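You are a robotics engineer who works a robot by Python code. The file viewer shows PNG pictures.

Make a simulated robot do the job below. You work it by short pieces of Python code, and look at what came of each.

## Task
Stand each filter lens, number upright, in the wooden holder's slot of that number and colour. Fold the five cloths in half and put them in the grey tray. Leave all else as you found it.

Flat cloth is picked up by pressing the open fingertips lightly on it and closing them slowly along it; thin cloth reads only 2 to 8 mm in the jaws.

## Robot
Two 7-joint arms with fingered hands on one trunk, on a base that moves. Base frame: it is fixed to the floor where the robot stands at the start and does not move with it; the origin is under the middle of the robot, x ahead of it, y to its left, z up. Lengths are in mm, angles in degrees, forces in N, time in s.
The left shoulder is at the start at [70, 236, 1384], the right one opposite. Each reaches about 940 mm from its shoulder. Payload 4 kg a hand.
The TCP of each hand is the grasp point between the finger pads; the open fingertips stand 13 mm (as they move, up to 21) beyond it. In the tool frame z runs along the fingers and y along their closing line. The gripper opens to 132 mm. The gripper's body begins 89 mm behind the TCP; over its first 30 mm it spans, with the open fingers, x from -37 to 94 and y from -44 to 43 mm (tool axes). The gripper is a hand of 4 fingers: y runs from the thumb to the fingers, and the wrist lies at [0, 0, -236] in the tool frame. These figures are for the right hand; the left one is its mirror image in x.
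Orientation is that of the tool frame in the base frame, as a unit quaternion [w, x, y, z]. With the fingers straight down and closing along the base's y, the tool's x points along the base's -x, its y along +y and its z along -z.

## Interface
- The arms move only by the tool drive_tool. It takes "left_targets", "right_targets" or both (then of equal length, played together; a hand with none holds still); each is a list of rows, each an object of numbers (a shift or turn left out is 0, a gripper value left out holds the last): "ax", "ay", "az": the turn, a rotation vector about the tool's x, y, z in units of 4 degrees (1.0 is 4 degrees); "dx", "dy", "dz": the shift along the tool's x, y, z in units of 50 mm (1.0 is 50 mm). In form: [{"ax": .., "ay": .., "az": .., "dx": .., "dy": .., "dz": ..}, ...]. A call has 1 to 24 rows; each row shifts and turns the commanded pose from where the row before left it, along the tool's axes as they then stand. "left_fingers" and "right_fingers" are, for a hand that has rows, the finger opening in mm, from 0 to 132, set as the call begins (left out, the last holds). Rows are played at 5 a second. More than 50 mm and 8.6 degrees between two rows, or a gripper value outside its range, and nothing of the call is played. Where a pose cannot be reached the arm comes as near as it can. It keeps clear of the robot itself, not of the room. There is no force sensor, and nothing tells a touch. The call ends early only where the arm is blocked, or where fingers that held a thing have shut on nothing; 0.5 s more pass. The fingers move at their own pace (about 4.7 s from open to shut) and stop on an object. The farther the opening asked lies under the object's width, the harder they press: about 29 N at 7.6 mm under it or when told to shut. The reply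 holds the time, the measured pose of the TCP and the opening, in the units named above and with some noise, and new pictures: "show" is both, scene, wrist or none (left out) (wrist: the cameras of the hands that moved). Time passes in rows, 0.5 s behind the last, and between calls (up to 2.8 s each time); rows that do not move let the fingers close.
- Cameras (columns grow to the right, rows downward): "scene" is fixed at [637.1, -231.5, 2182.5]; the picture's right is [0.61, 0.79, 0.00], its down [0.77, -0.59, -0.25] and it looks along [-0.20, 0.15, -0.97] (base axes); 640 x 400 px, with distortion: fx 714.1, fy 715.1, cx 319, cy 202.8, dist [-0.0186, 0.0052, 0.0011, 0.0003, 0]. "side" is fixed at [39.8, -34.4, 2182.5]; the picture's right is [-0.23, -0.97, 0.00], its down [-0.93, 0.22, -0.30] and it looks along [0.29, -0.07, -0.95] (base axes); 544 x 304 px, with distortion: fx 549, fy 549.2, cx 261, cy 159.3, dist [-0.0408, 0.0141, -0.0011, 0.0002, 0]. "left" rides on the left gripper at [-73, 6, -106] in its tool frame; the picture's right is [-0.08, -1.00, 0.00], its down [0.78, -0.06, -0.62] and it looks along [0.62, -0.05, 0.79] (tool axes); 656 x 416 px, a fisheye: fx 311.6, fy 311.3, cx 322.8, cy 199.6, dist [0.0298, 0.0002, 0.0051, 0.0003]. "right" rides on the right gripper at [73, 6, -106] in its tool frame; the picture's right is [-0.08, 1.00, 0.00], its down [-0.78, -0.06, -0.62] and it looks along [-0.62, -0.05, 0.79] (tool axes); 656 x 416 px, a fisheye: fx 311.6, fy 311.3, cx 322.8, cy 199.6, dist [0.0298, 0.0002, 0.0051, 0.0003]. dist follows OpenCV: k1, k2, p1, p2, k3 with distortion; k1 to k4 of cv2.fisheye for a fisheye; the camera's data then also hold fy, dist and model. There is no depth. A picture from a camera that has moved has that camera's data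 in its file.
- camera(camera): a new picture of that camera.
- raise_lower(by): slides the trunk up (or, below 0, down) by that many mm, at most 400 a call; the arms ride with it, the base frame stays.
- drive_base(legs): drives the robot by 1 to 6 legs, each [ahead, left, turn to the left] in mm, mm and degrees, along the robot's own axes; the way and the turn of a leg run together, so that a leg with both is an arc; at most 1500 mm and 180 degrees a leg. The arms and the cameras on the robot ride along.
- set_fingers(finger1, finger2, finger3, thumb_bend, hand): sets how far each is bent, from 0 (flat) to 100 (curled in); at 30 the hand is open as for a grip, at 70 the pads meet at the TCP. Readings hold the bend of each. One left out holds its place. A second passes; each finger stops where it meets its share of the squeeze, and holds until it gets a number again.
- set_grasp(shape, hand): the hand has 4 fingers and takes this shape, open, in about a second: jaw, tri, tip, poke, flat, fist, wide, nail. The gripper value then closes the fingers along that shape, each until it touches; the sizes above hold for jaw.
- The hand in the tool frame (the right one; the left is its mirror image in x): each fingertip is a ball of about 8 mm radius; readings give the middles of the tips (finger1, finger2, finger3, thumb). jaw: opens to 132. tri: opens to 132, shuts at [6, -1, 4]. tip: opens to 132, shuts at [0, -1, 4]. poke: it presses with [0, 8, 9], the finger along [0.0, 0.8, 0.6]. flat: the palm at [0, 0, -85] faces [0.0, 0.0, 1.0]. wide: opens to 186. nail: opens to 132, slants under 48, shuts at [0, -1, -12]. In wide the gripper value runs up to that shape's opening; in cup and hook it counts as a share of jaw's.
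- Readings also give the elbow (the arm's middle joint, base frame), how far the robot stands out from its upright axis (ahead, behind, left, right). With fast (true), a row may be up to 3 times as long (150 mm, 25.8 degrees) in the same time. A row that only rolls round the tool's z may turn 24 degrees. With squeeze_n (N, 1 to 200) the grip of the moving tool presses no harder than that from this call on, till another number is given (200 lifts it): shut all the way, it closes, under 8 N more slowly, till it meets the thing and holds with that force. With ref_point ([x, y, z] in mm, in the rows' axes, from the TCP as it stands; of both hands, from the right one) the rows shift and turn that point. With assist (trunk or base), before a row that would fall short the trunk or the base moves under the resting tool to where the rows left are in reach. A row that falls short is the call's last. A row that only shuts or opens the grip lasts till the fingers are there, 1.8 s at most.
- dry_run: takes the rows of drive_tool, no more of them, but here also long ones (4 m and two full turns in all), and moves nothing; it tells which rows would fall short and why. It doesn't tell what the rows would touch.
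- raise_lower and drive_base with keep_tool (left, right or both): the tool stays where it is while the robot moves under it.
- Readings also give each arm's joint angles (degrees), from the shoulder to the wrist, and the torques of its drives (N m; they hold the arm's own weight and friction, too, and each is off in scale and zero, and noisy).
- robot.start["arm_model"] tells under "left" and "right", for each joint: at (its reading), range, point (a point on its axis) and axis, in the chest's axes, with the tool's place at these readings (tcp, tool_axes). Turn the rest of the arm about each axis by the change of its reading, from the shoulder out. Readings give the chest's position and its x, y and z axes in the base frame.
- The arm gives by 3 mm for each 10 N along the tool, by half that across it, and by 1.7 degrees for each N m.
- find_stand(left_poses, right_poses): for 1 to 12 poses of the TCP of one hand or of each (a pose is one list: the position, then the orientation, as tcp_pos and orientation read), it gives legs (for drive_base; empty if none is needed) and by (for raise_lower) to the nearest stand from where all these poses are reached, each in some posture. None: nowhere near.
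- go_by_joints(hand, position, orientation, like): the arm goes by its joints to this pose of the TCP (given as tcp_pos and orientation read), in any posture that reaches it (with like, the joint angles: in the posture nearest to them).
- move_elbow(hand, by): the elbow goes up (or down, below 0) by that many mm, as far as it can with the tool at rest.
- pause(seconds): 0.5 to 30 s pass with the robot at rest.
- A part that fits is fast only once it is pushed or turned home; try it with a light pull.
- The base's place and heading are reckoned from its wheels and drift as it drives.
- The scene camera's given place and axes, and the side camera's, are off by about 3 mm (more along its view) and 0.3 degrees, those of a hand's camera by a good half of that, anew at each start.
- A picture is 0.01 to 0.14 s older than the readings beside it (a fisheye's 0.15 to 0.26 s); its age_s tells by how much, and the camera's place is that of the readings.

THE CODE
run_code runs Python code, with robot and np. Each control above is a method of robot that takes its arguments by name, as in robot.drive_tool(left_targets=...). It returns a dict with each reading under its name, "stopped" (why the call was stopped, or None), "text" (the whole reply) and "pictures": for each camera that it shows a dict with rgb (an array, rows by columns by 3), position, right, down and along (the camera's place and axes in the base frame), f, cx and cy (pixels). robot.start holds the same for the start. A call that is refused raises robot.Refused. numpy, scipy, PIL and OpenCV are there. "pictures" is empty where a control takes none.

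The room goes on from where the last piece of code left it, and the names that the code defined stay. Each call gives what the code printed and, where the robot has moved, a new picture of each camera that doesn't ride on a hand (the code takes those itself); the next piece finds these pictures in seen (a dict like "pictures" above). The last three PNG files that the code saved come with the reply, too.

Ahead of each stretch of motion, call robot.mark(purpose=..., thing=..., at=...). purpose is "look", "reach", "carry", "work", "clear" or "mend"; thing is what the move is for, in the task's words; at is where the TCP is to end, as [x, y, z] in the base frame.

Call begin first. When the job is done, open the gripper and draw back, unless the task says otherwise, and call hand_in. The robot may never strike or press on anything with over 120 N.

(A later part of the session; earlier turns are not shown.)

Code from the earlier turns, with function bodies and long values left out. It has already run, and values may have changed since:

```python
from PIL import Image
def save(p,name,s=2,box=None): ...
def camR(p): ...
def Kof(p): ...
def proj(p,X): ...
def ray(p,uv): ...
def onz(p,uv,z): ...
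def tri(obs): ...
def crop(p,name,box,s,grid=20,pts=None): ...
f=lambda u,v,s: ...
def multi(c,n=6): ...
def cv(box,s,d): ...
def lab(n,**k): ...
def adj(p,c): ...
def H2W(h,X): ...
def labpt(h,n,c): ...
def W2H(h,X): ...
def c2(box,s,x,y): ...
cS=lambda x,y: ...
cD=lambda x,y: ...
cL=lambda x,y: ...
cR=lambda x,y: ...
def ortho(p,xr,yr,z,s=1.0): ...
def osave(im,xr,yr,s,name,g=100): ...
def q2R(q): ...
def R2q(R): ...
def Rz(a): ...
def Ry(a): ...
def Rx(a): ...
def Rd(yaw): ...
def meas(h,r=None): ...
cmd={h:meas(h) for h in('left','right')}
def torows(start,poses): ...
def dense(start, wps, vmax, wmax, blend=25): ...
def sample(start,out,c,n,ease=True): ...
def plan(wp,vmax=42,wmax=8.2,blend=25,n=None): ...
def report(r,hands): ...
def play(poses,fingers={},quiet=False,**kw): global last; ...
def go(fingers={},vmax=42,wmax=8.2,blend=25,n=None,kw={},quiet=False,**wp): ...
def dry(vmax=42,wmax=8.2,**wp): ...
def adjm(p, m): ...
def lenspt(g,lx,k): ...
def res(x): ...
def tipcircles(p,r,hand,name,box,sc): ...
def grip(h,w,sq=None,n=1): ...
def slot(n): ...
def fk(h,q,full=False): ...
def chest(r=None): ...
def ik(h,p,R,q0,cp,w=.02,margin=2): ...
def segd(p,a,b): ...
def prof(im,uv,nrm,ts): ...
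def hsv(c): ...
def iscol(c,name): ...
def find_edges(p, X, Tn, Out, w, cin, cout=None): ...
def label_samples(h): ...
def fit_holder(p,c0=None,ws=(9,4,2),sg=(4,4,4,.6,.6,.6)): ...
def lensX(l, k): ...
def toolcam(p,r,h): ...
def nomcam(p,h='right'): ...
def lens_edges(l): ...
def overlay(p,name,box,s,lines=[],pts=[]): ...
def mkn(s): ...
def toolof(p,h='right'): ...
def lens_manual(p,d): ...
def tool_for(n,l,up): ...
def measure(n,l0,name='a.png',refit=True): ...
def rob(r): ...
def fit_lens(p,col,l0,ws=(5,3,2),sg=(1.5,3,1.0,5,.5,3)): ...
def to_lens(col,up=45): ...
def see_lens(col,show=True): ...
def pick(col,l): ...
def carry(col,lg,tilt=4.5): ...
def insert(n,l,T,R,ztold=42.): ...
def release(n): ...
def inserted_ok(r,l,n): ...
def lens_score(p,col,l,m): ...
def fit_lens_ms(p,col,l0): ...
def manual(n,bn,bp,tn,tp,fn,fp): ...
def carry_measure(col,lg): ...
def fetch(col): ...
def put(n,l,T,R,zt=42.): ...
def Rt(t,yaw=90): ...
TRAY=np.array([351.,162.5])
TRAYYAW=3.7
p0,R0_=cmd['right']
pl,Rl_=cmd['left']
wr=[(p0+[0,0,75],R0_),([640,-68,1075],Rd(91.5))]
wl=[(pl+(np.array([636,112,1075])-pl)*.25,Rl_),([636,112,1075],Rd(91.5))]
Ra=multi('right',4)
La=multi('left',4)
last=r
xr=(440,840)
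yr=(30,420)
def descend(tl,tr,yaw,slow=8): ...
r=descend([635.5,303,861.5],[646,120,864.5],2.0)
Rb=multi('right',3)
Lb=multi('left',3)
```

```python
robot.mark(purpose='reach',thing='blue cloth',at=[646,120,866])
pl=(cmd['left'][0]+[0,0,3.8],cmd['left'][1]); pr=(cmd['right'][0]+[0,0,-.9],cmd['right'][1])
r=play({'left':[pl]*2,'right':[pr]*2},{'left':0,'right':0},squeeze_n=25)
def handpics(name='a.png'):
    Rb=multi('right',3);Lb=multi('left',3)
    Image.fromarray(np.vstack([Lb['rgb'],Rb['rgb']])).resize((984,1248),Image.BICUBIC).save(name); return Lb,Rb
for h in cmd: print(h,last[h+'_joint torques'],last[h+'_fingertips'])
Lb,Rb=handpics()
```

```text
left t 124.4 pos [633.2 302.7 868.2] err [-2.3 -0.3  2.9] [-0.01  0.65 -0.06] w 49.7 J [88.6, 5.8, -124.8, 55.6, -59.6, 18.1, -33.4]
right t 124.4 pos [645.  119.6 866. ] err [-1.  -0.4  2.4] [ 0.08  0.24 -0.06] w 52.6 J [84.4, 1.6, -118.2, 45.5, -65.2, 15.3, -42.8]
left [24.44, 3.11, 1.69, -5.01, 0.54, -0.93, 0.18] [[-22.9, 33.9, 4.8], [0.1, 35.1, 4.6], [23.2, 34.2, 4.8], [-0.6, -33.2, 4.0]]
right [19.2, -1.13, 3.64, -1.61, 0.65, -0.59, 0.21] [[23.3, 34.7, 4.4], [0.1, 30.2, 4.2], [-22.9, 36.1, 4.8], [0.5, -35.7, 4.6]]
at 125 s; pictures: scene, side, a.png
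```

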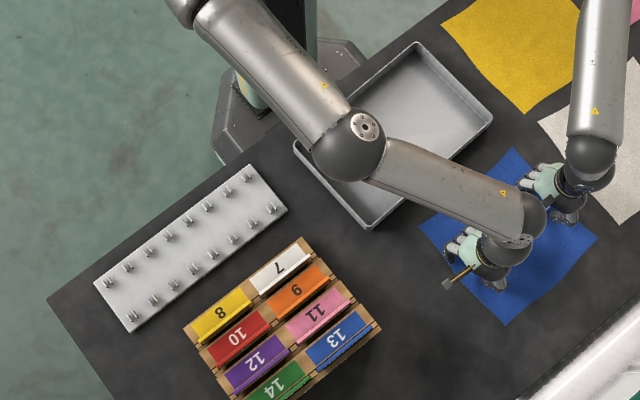

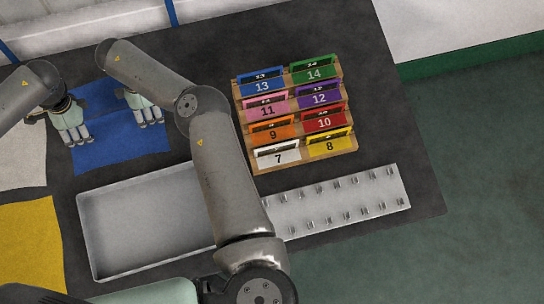

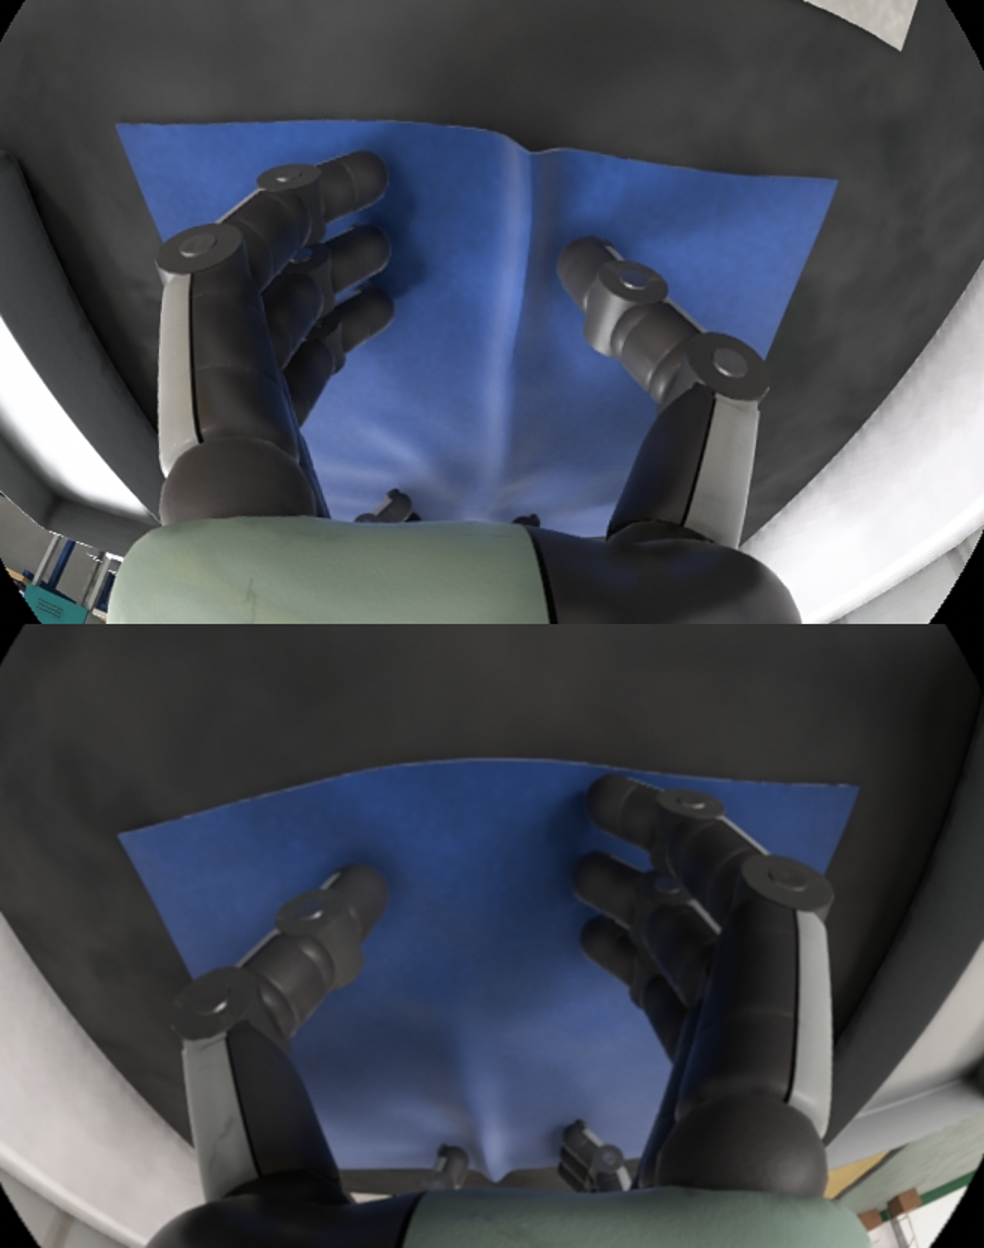

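```python
print(r['text'])
Lb,Rb=handpics()
```

```text
time_s: 124.4
left_tcp_pos: [633.2, 302.7, 868.2]
left_orientation: [0.004, 0.719, -0.695, -0.004]
left_gripper_width: 49.7
left_shape: jaw
left_bend: [54.0, 54.0, 54.0, 56.0]
left_fingertips: [[-22.9, 33.9, 4.8], [0.1, 35.1, 4.6], [23.2, 34.2, 4.8], [-0.6, -33.2, 4.0]]
left_joint angles: [88.6, 5.8, -124.8, 55.6, -59.6, 18.1, -33.4]
left_joint torques: [24.44, 3.11, 1.69, -5.01, 0.54, -0.93, 0.18]
left_elbow: [414.9, 443.0, 1307.1]
right_tcp_pos: [645.0, 119.6, 866.0]
right_orientation: [0.001, 0.719, -0.695, -0.002]
right_gripper_width: 52.6
right_shape: jaw
right_bend: [54.0, 56.0, 53.0, 54.0]
right_fingertips: [[23.3, 34.7, 4.4], [0.1, 30.2, 4.2], [-22.9, 36.1, 4.8], [0.5, -35.7, 4.6]]
right_joint angles: [84.4, 1.6, -118.2, 45.5, -65.2, 15.3, -42.8]
right_joint torques: [19.2, -1.13, 3.64, -1.61, 0.65, -0.59, 0.21]
right_elbow: [416.0, -19.0, 1284.9]
left joints allow a turn about the tool's z of: [150.0, -230.0]
right joints allow a turn about the tool's z of: [250.0, -150.0]
trunk travel left (down, up): [-814.0, 126.0]
robot x, y, heading: [0.2, 195.6, 0.2]
stands out: [720.0, 290.0, 330.0, 310.0]
chest position: [2.1, 195.2, 1333.6]
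chest axes: [[1.0, 0.0066, -0.0018], [-0.0066, 1.0, 0.0001], [0.0018, -0.0001, 1.0]]
at 126 s; pictures: a.png
```

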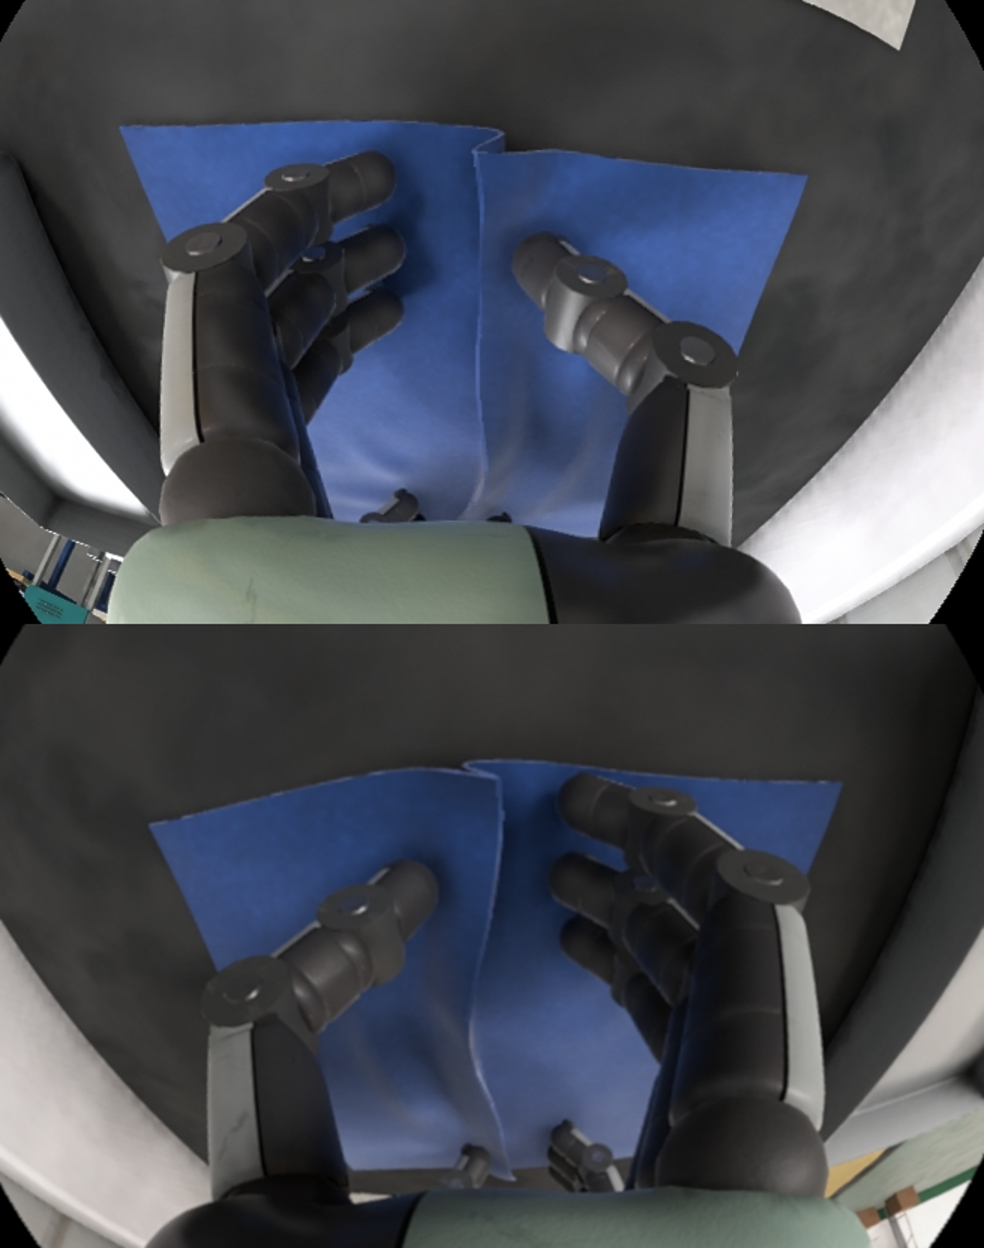

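```python
r=play({h:[cmd[h]]*6 for h in cmd})
for h in cmd: print(h,last[h+'_joint torques'],last[h+'_fingertips'])
Lb,Rb=handpics()
```

```text
left t 127.5 pos [635.2 302.6 867.1] err [-0.3 -0.4  1.8] [-0.01  0.32 -0.06] w 11.2 J [88.6, 6.0, -124.7, 56.0, -59.3, 17.5, -33.2]
right t 127.5 pos [646.3 120.4 865. ] err [0.3 0.4 1.4] [ 0.08  0.24 -0.22] w 8.6 J [84.4, 1.7, -118.1, 45.8, -65.1, 15.0, -42.6]
left [24.14, 1.97, 1.6, -4.06, -0.05, -0.16, 0.05] [[-23.6, 20.0, 1.4], [0.2, 25.0, 4.1], [23.2, 17.3, 3.0], [0.2, 10.8, -4.3]]
right [19.68, -0.87, 3.87, -1.03, -0.26, -0.02, 0.14] [[23.1, 11.7, 1.3], [-0.5, 19.2, 5.1], [-23.5, 10.1, 1.7], [-0.7, 3.3, -3.3]]
at 128 s; pictures: scene, side, a.png
```

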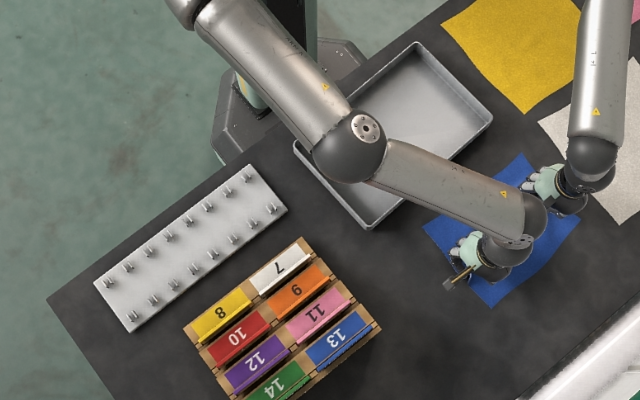

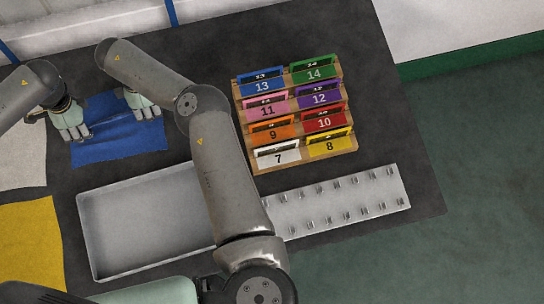

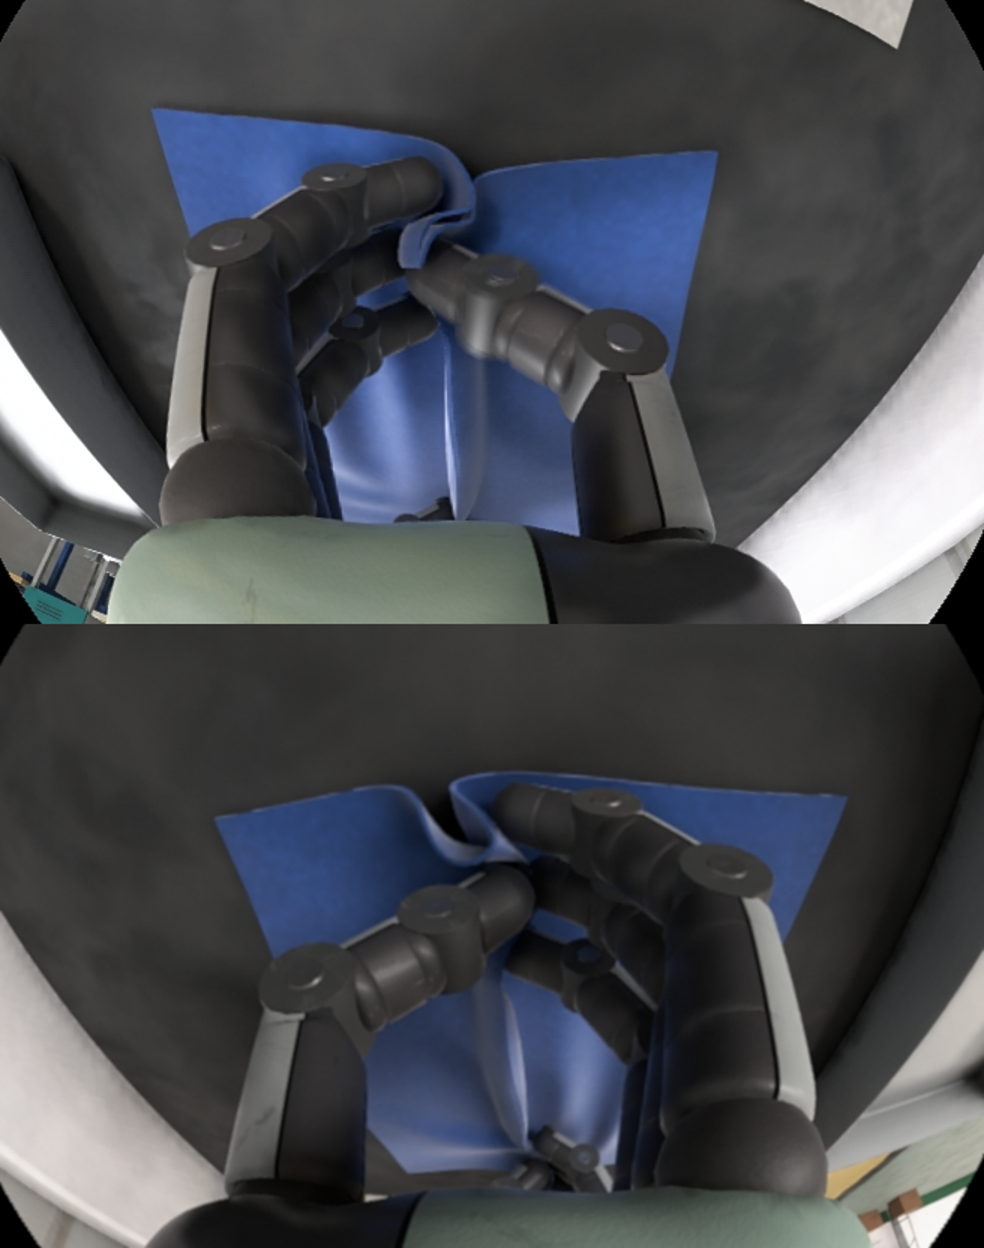

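```python
robot.mark(purpose='work',thing='blue cloth (fold in half)',at=[646,120,900])
r=play({h:[(cmd[h][0]+[0,0,z],cmd[h][1]) for z in(2,5,9,15,22,29,35)] for h in cmd})
for h in cmd: print(h,last[h+'_joint torques'],last[h+'_fingertips'])
Lb,Rb=handpics()
```

```text
left t 129.7 pos [636.5 302.7 899.3] err [ 1.  -0.3 -1. ] [ 0.    0.   -0.06] w 6.5 J [92.3, 8.0, -122.9, 60.6, -61.7, 17.2, -32.0]
right t 129.7 pos [645.8 120.9 897.2] err [-0.2  0.9 -1.4] [ 0.08  0.08 -0.06] w 2.9 J [87.9, 4.1, -115.8, 51.4, -67.7, 14.1, -40.9]
left [28.36, 3.37, 2.2, -5.35, -0.62, 0.06, 0.05] [[-22.9, 14.7, 2.3], [0.1, 25.5, 5.7], [22.7, 17.1, 2.5], [-0.8, 10.7, -2.0]]
right [23.54, 1.16, 4.44, -2.73, -0.66, -0.46, 0.12] [[23.1, 6.0, 1.2], [0.2, 18.8, 6.4], [-22.6, 8.1, 3.0], [-0.4, 4.5, -2.0]]
at 130 s; pictures: scene, side, a.png
```

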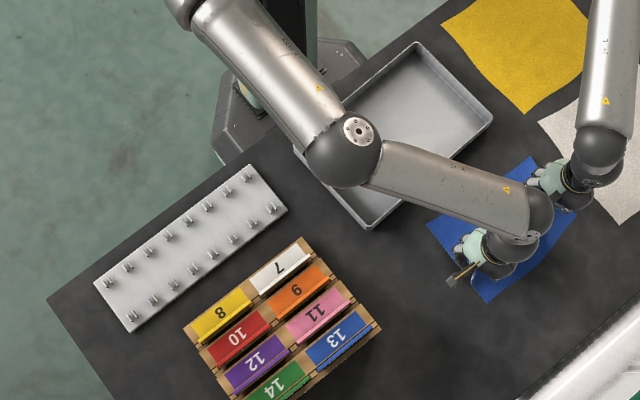

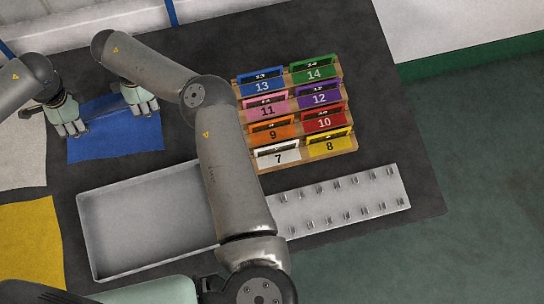

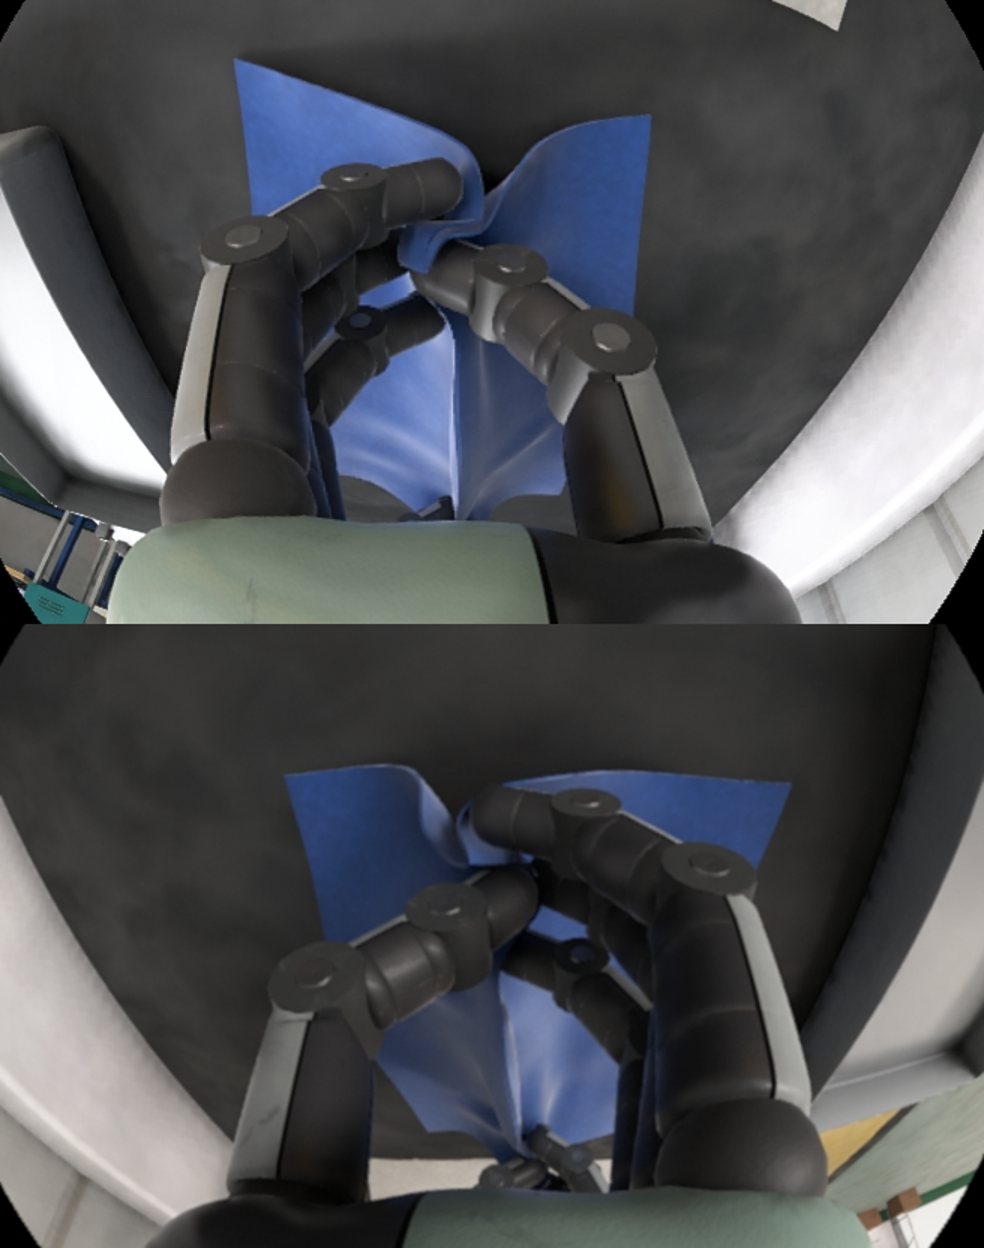

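```python
def set_pair(yaw):
    global PAIR
    c=(cmd['left'][0]+cmd['right'][0])/2; Q=Rz(yaw)
    PAIR={h:(Q.T@(cmd[h][0]-c),Q.T@cmd[h][1]) for h in cmd}; return c
def pair(c,yaw,tilt=0,spread=0):
    Q=Rz(yaw); o={}
    for h,s in(('left',1),('right',-1)): o[h]=(np.array(c,float)+Q@(PAIR[h][0]+[0,s*spread/2,0]),Q@Ry(tilt)@PAIR[h][1])
    return o
def pgo(wps,check=True,**kw):
    W={h:[w[h] for w in wps] for h in cmd}
    pk={k:kw.pop(k) for k in('vmax','wmax','blend','n') if k in kw}
    ps=plan(W,**pk)
    if check:
        d=robot.dry_run(**{h+'_targets':torows(cmd[h],p[:24]) for h,p in ps.items()})
        if 'every row is in reach' not in d['text']: print('DRY',d['text']); return None
    return play(ps,kw.pop('fingers',{}),**kw)
def traypt(u,z,v=0): return np.r_[TRAY+toff+(Rz(TRAYYAW)@[u,v,0])[:2],z]
toff=np.array([1.,-4.5])
c=set_pair(2.0)
robot.mark(purpose='carry',thing='blue cloth',at=list(traypt(95,1020)))
r=pgo([pair(c+[0,0,125],2.0),pair(traypt(95,1020),TRAYYAW)],vmax=28,blend=45)
Lb,Rb=handpics()
Dn=multi('side',4);Sn=multi('scene',2)
crop(Dn,'b.png',(0,100,280,304),5);crop(Sn,'c.png',(280,0,640,280),4)
```

```text
left t 132.8 pos [ 439.4  254.8 1020.6] err [ 0.56 -0.63 -0.25] [-0.07 -0.25  0.19] w 5.0 J [107.5, 19.5, -110.4, 114.9, -70.1, 8.5, 7.5]
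right t 132.8 pos [ 454.5   73.5 1018.4] err [-0.26  0.67 -0.75] [0.24 0.09 0.03] w 2.2 J [108.9, 29.9, -114.0, 117.2, -69.7, 8.0, -8.0]
at 133 s; pictures: scene, side, a.png, b.png, c.png
```

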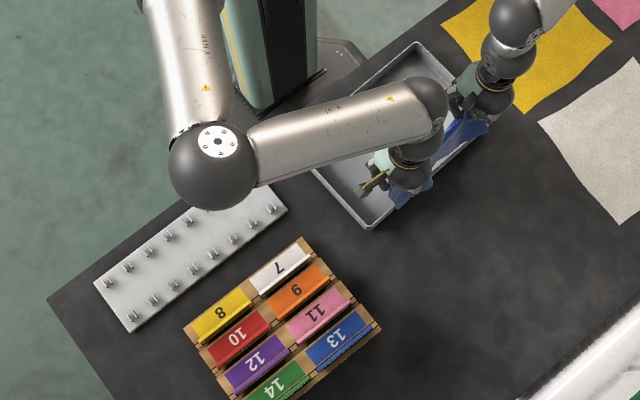

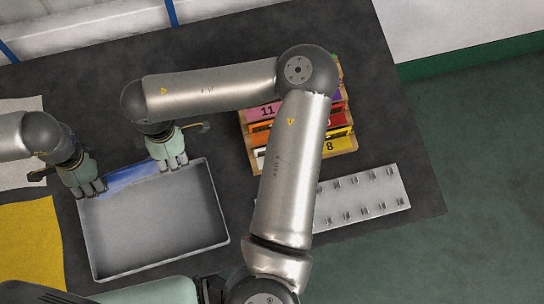

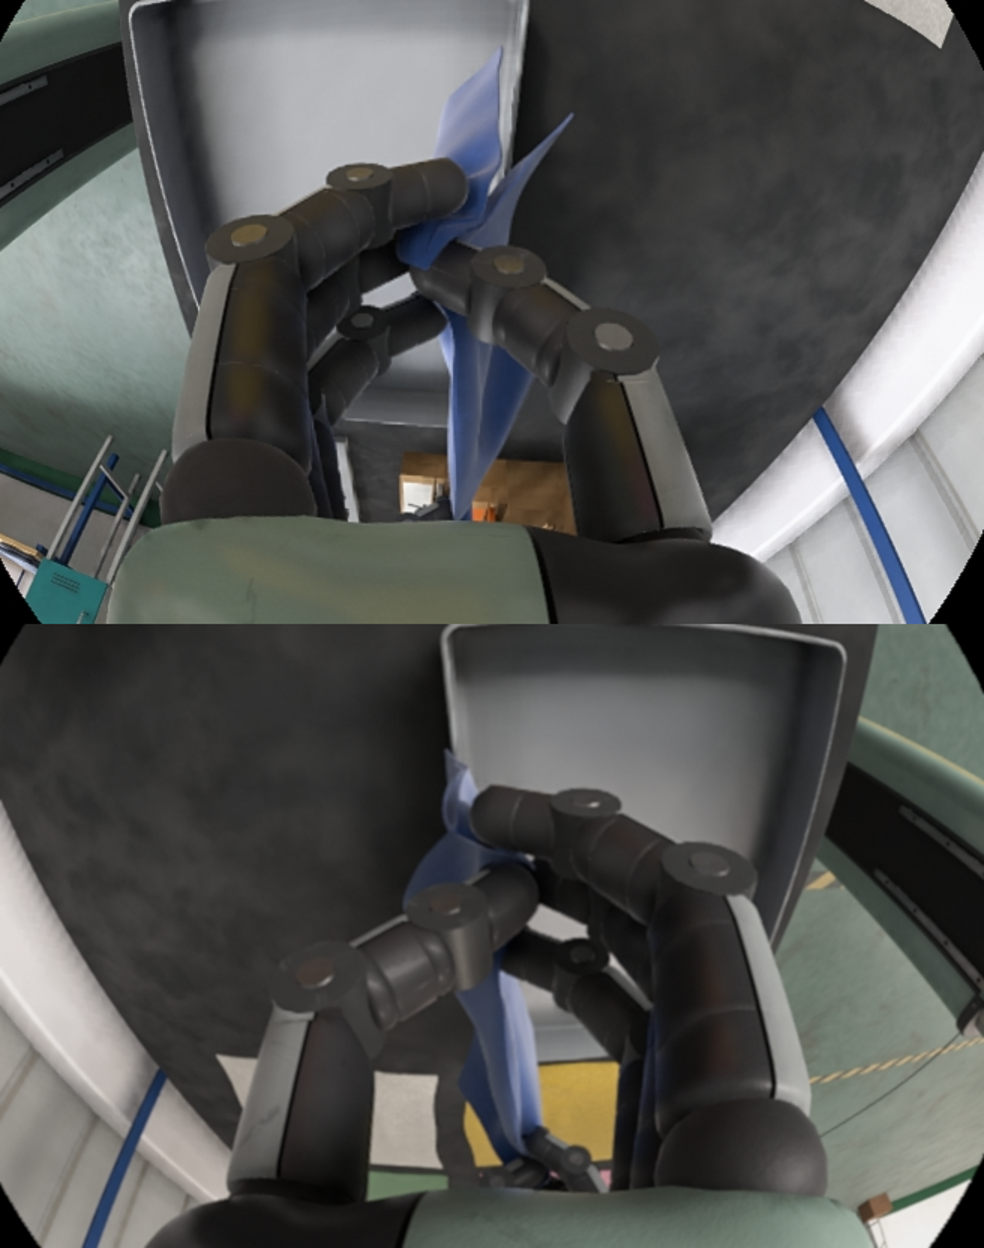

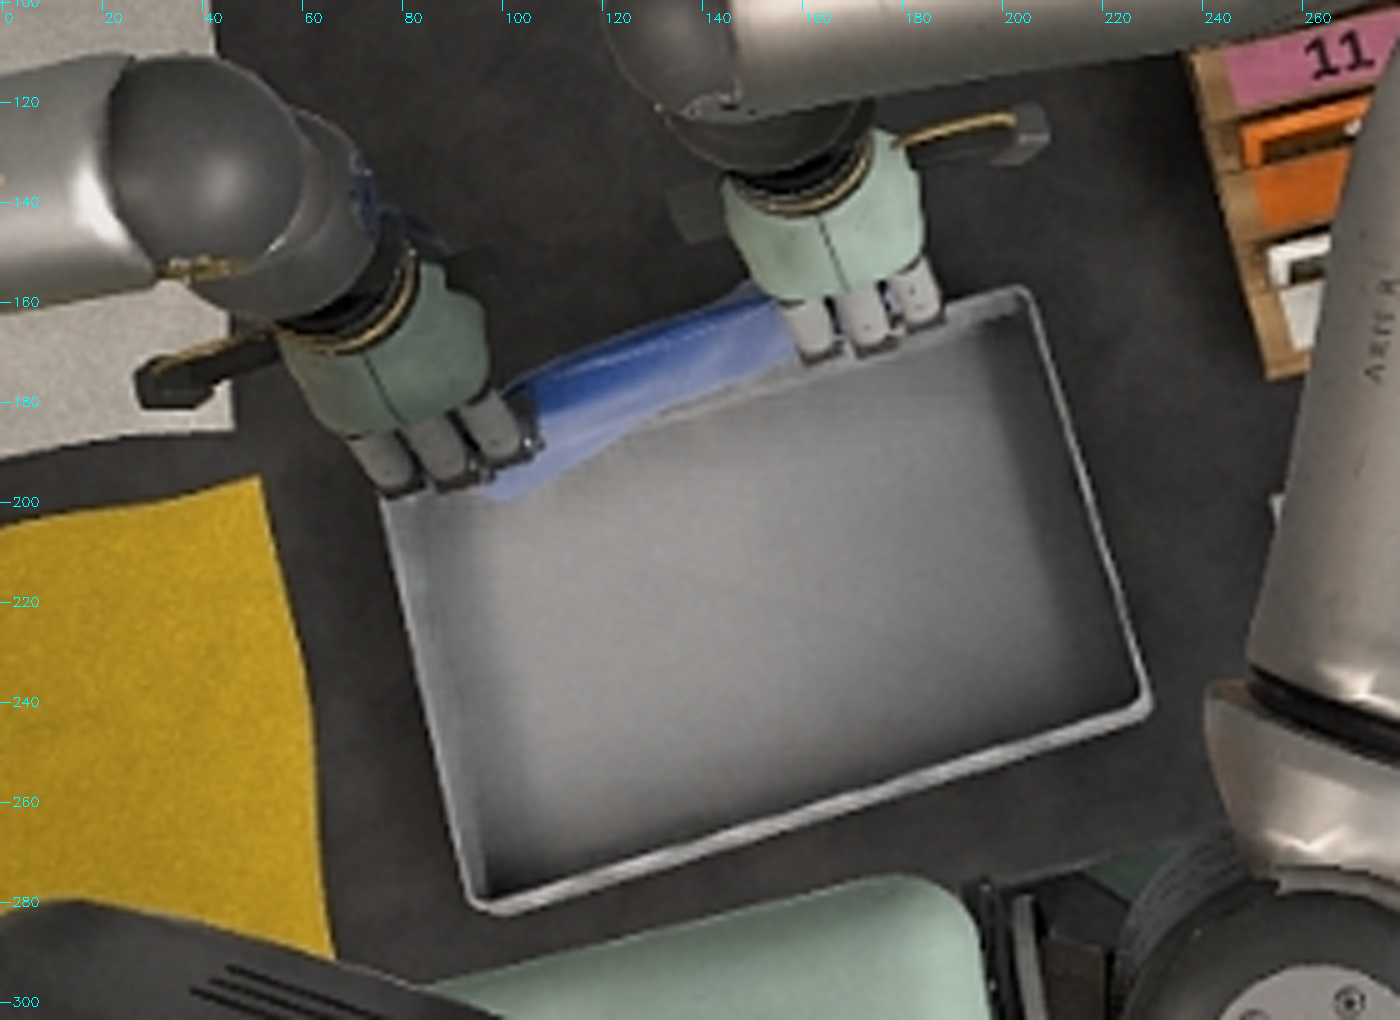

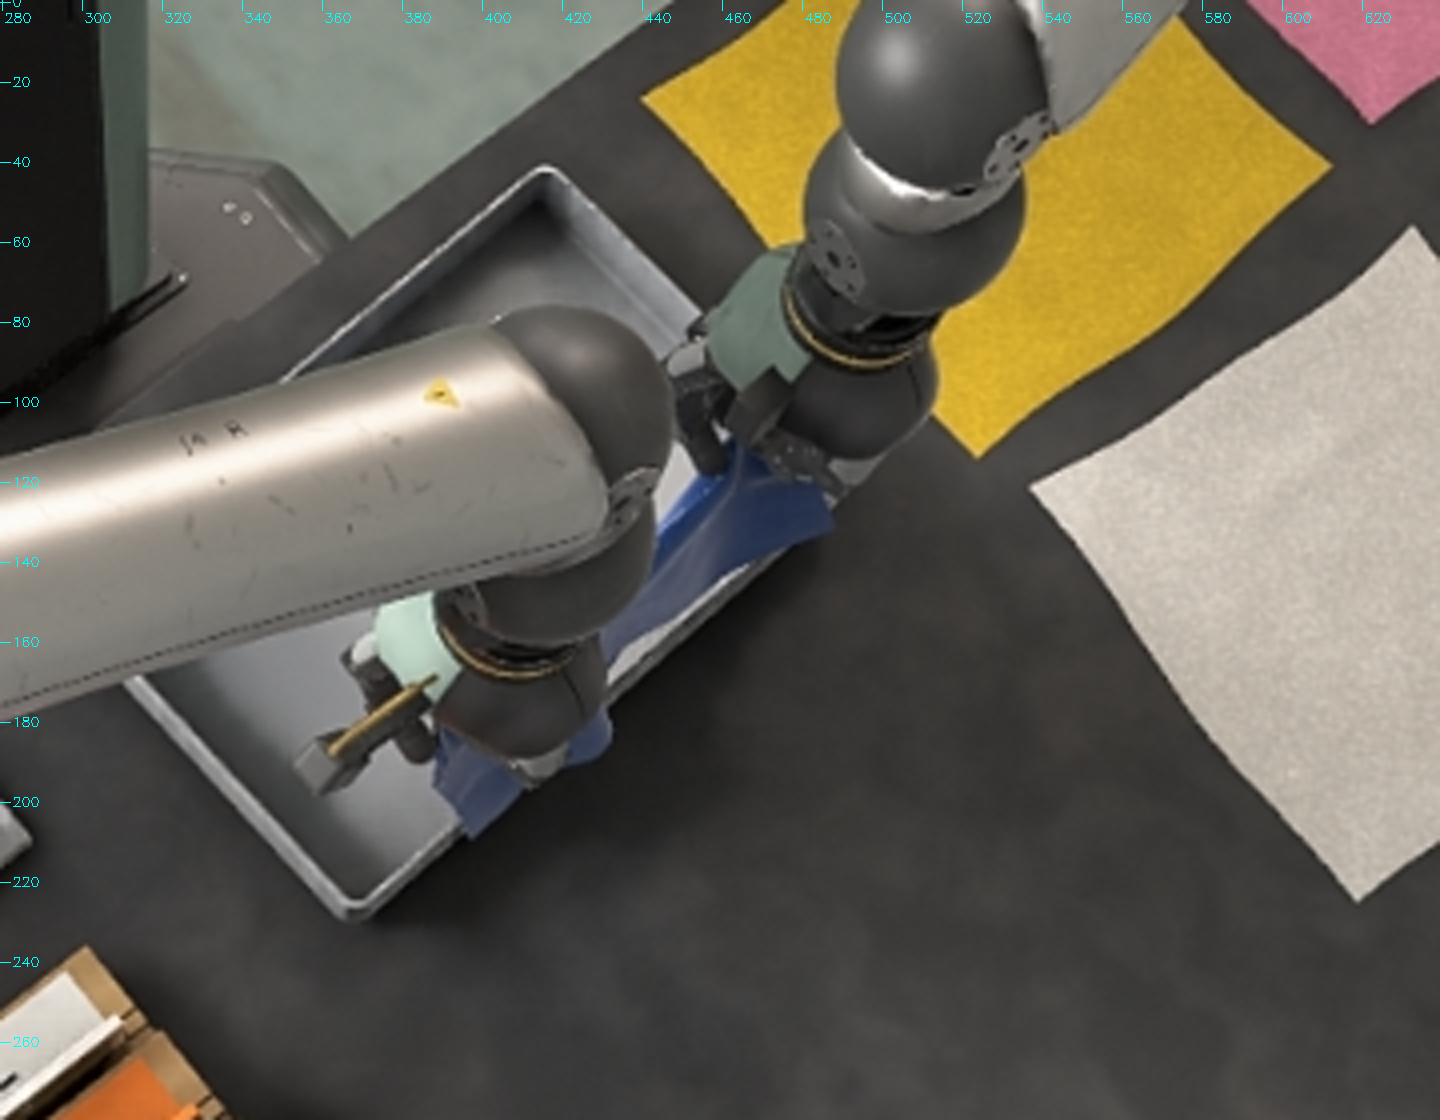

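```python
robot.mark(purpose='carry',thing='blue cloth',at=list(traypt(-20,878)))
Y=TRAYYAW
r=pgo([pair(traypt(84,978),Y,0),pair(traypt(57,940),Y,-4),pair(traypt(17,902),Y,-8),pair(traypt(-20,879),Y,-10)],vmax=16,blend=25)
Lb,Rb=handpics()
Dn=multi('side',4);Sn=multi('scene',2)
crop(Dn,'b.png',(0,100,280,304),5);crop(Sn,'c.png',(280,0,560,260),4)
```

```text
left t 136.8 pos [325.2 246.6 879.2] err [ 1.12 -1.41 -0.65] [-0.08 -0.15  0.03] w 5.0 J [90.8, 6.4, -123.0, 127.0, -67.7, -27.4, 31.4]
right t 136.8 pos [340.1  66.1 877.1] err [ 0.1   0.69 -1.05] [ 0.09  0.35 -0.19] w 0.0 J [91.0, 25.6, -126.6, 132.6, -62.6, -32.6, 8.4]
at 137 s; pictures: scene, side, a.png, b.png, c.png
```

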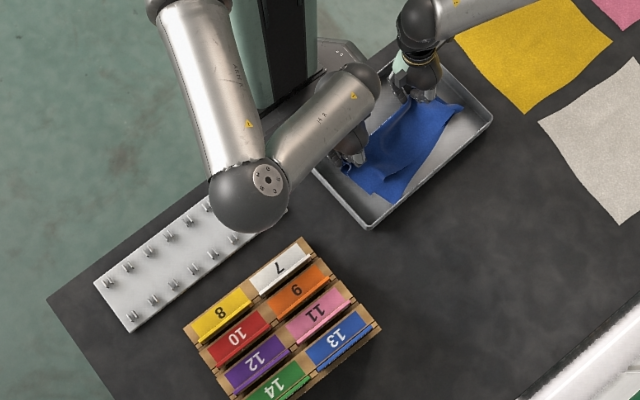

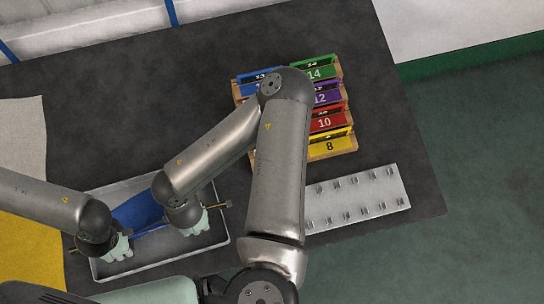

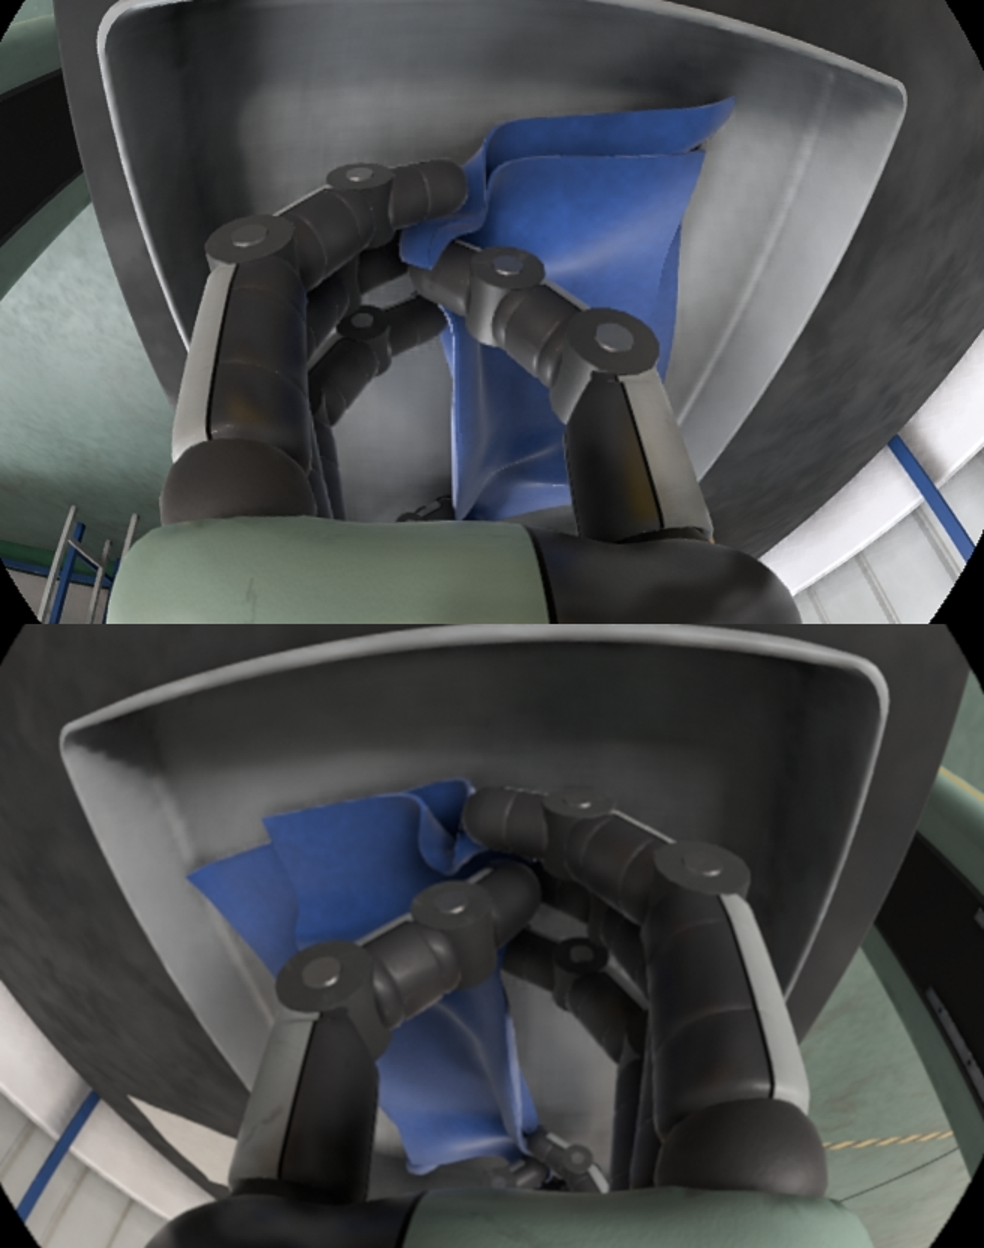

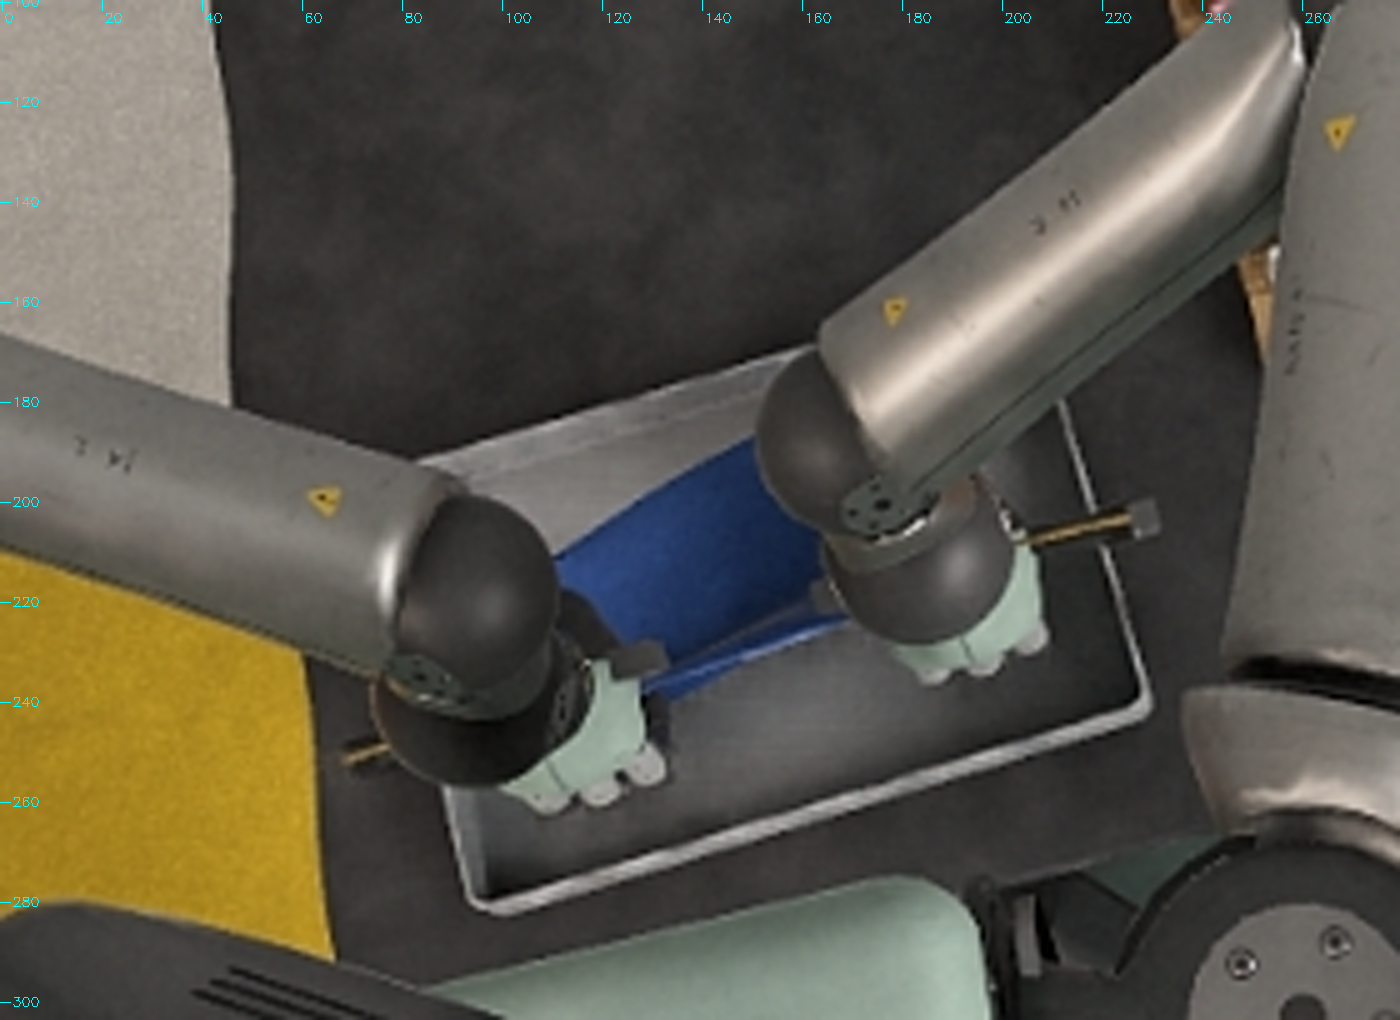

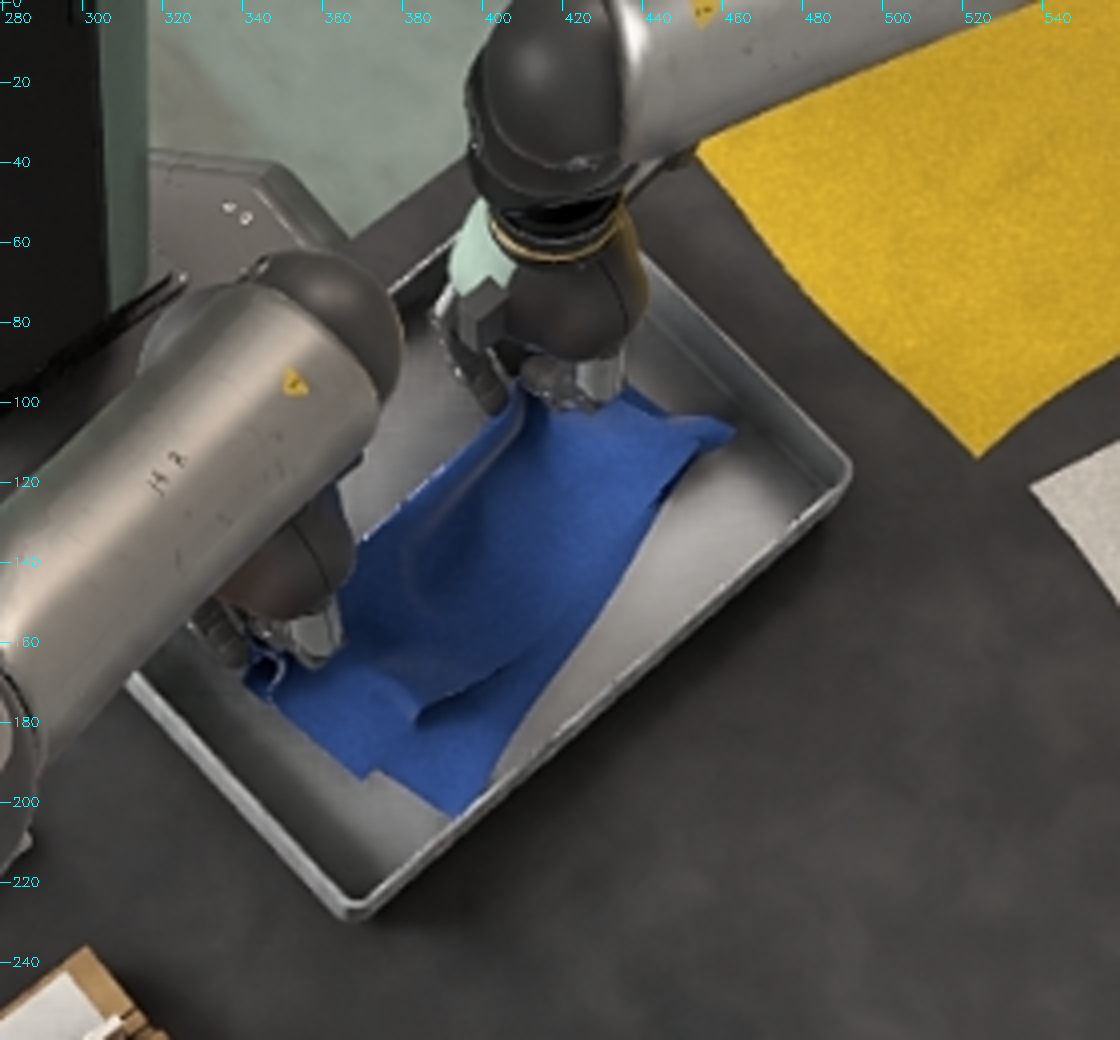

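```python
robot.mark(purpose='clear',thing='blue cloth',at=list(traypt(-25,960)))
ps=plan({h:[pair(traypt(-27,879),Y,-10)[h]] for h in cmd},n=8)
r=play(ps,{'left':56,'right':56})
Lb,Rb=handpics('b.png')
r=pgo([pair(traypt(-27,915),Y,-8),pair(traypt(-15,975),Y,0)],vmax=25)
Lb,Rb=handpics()
Sn=multi('scene',2);crop(Sn,'c.png',(280,0,560,260),4)
```

```text
left t 140.3 pos [317.4 248.  878.8] err [ 0.31  0.44 -1.05] [0.24 0.02 0.06] w 55.8 J [90.5, 5.7, -123.1, 127.9, -68.5, -27.8, 33.1]
right t 140.3 pos [333.7  66.4 877.1] err [ 0.68  1.45 -1.05] [ 0.01  0.43 -0.2 ] w 54.7 J [90.7, 25.0, -126.6, 133.3, -63.3, -33.1, 9.9]
left t 142.0 pos [329.6 249.3 975.3] err [ 0.53  0.96 -0.55] [-0.01  0.16 -0.14] w 55.8 J [101.9, 15.8, -111.6, 131.2, -68.7, -3.1, 25.9]
right t 142.0 pos [346.4  66.7 973.3] err [ 1.41  0.97 -0.85] [ 0.16  0.17 -0.05] w 54.7 J [104.6, 30.5, -117.3, 135.6, -67.0, -5.0, 7.8]
at 142 s; pictures: scene, side, b.png, a.png, c.png
```

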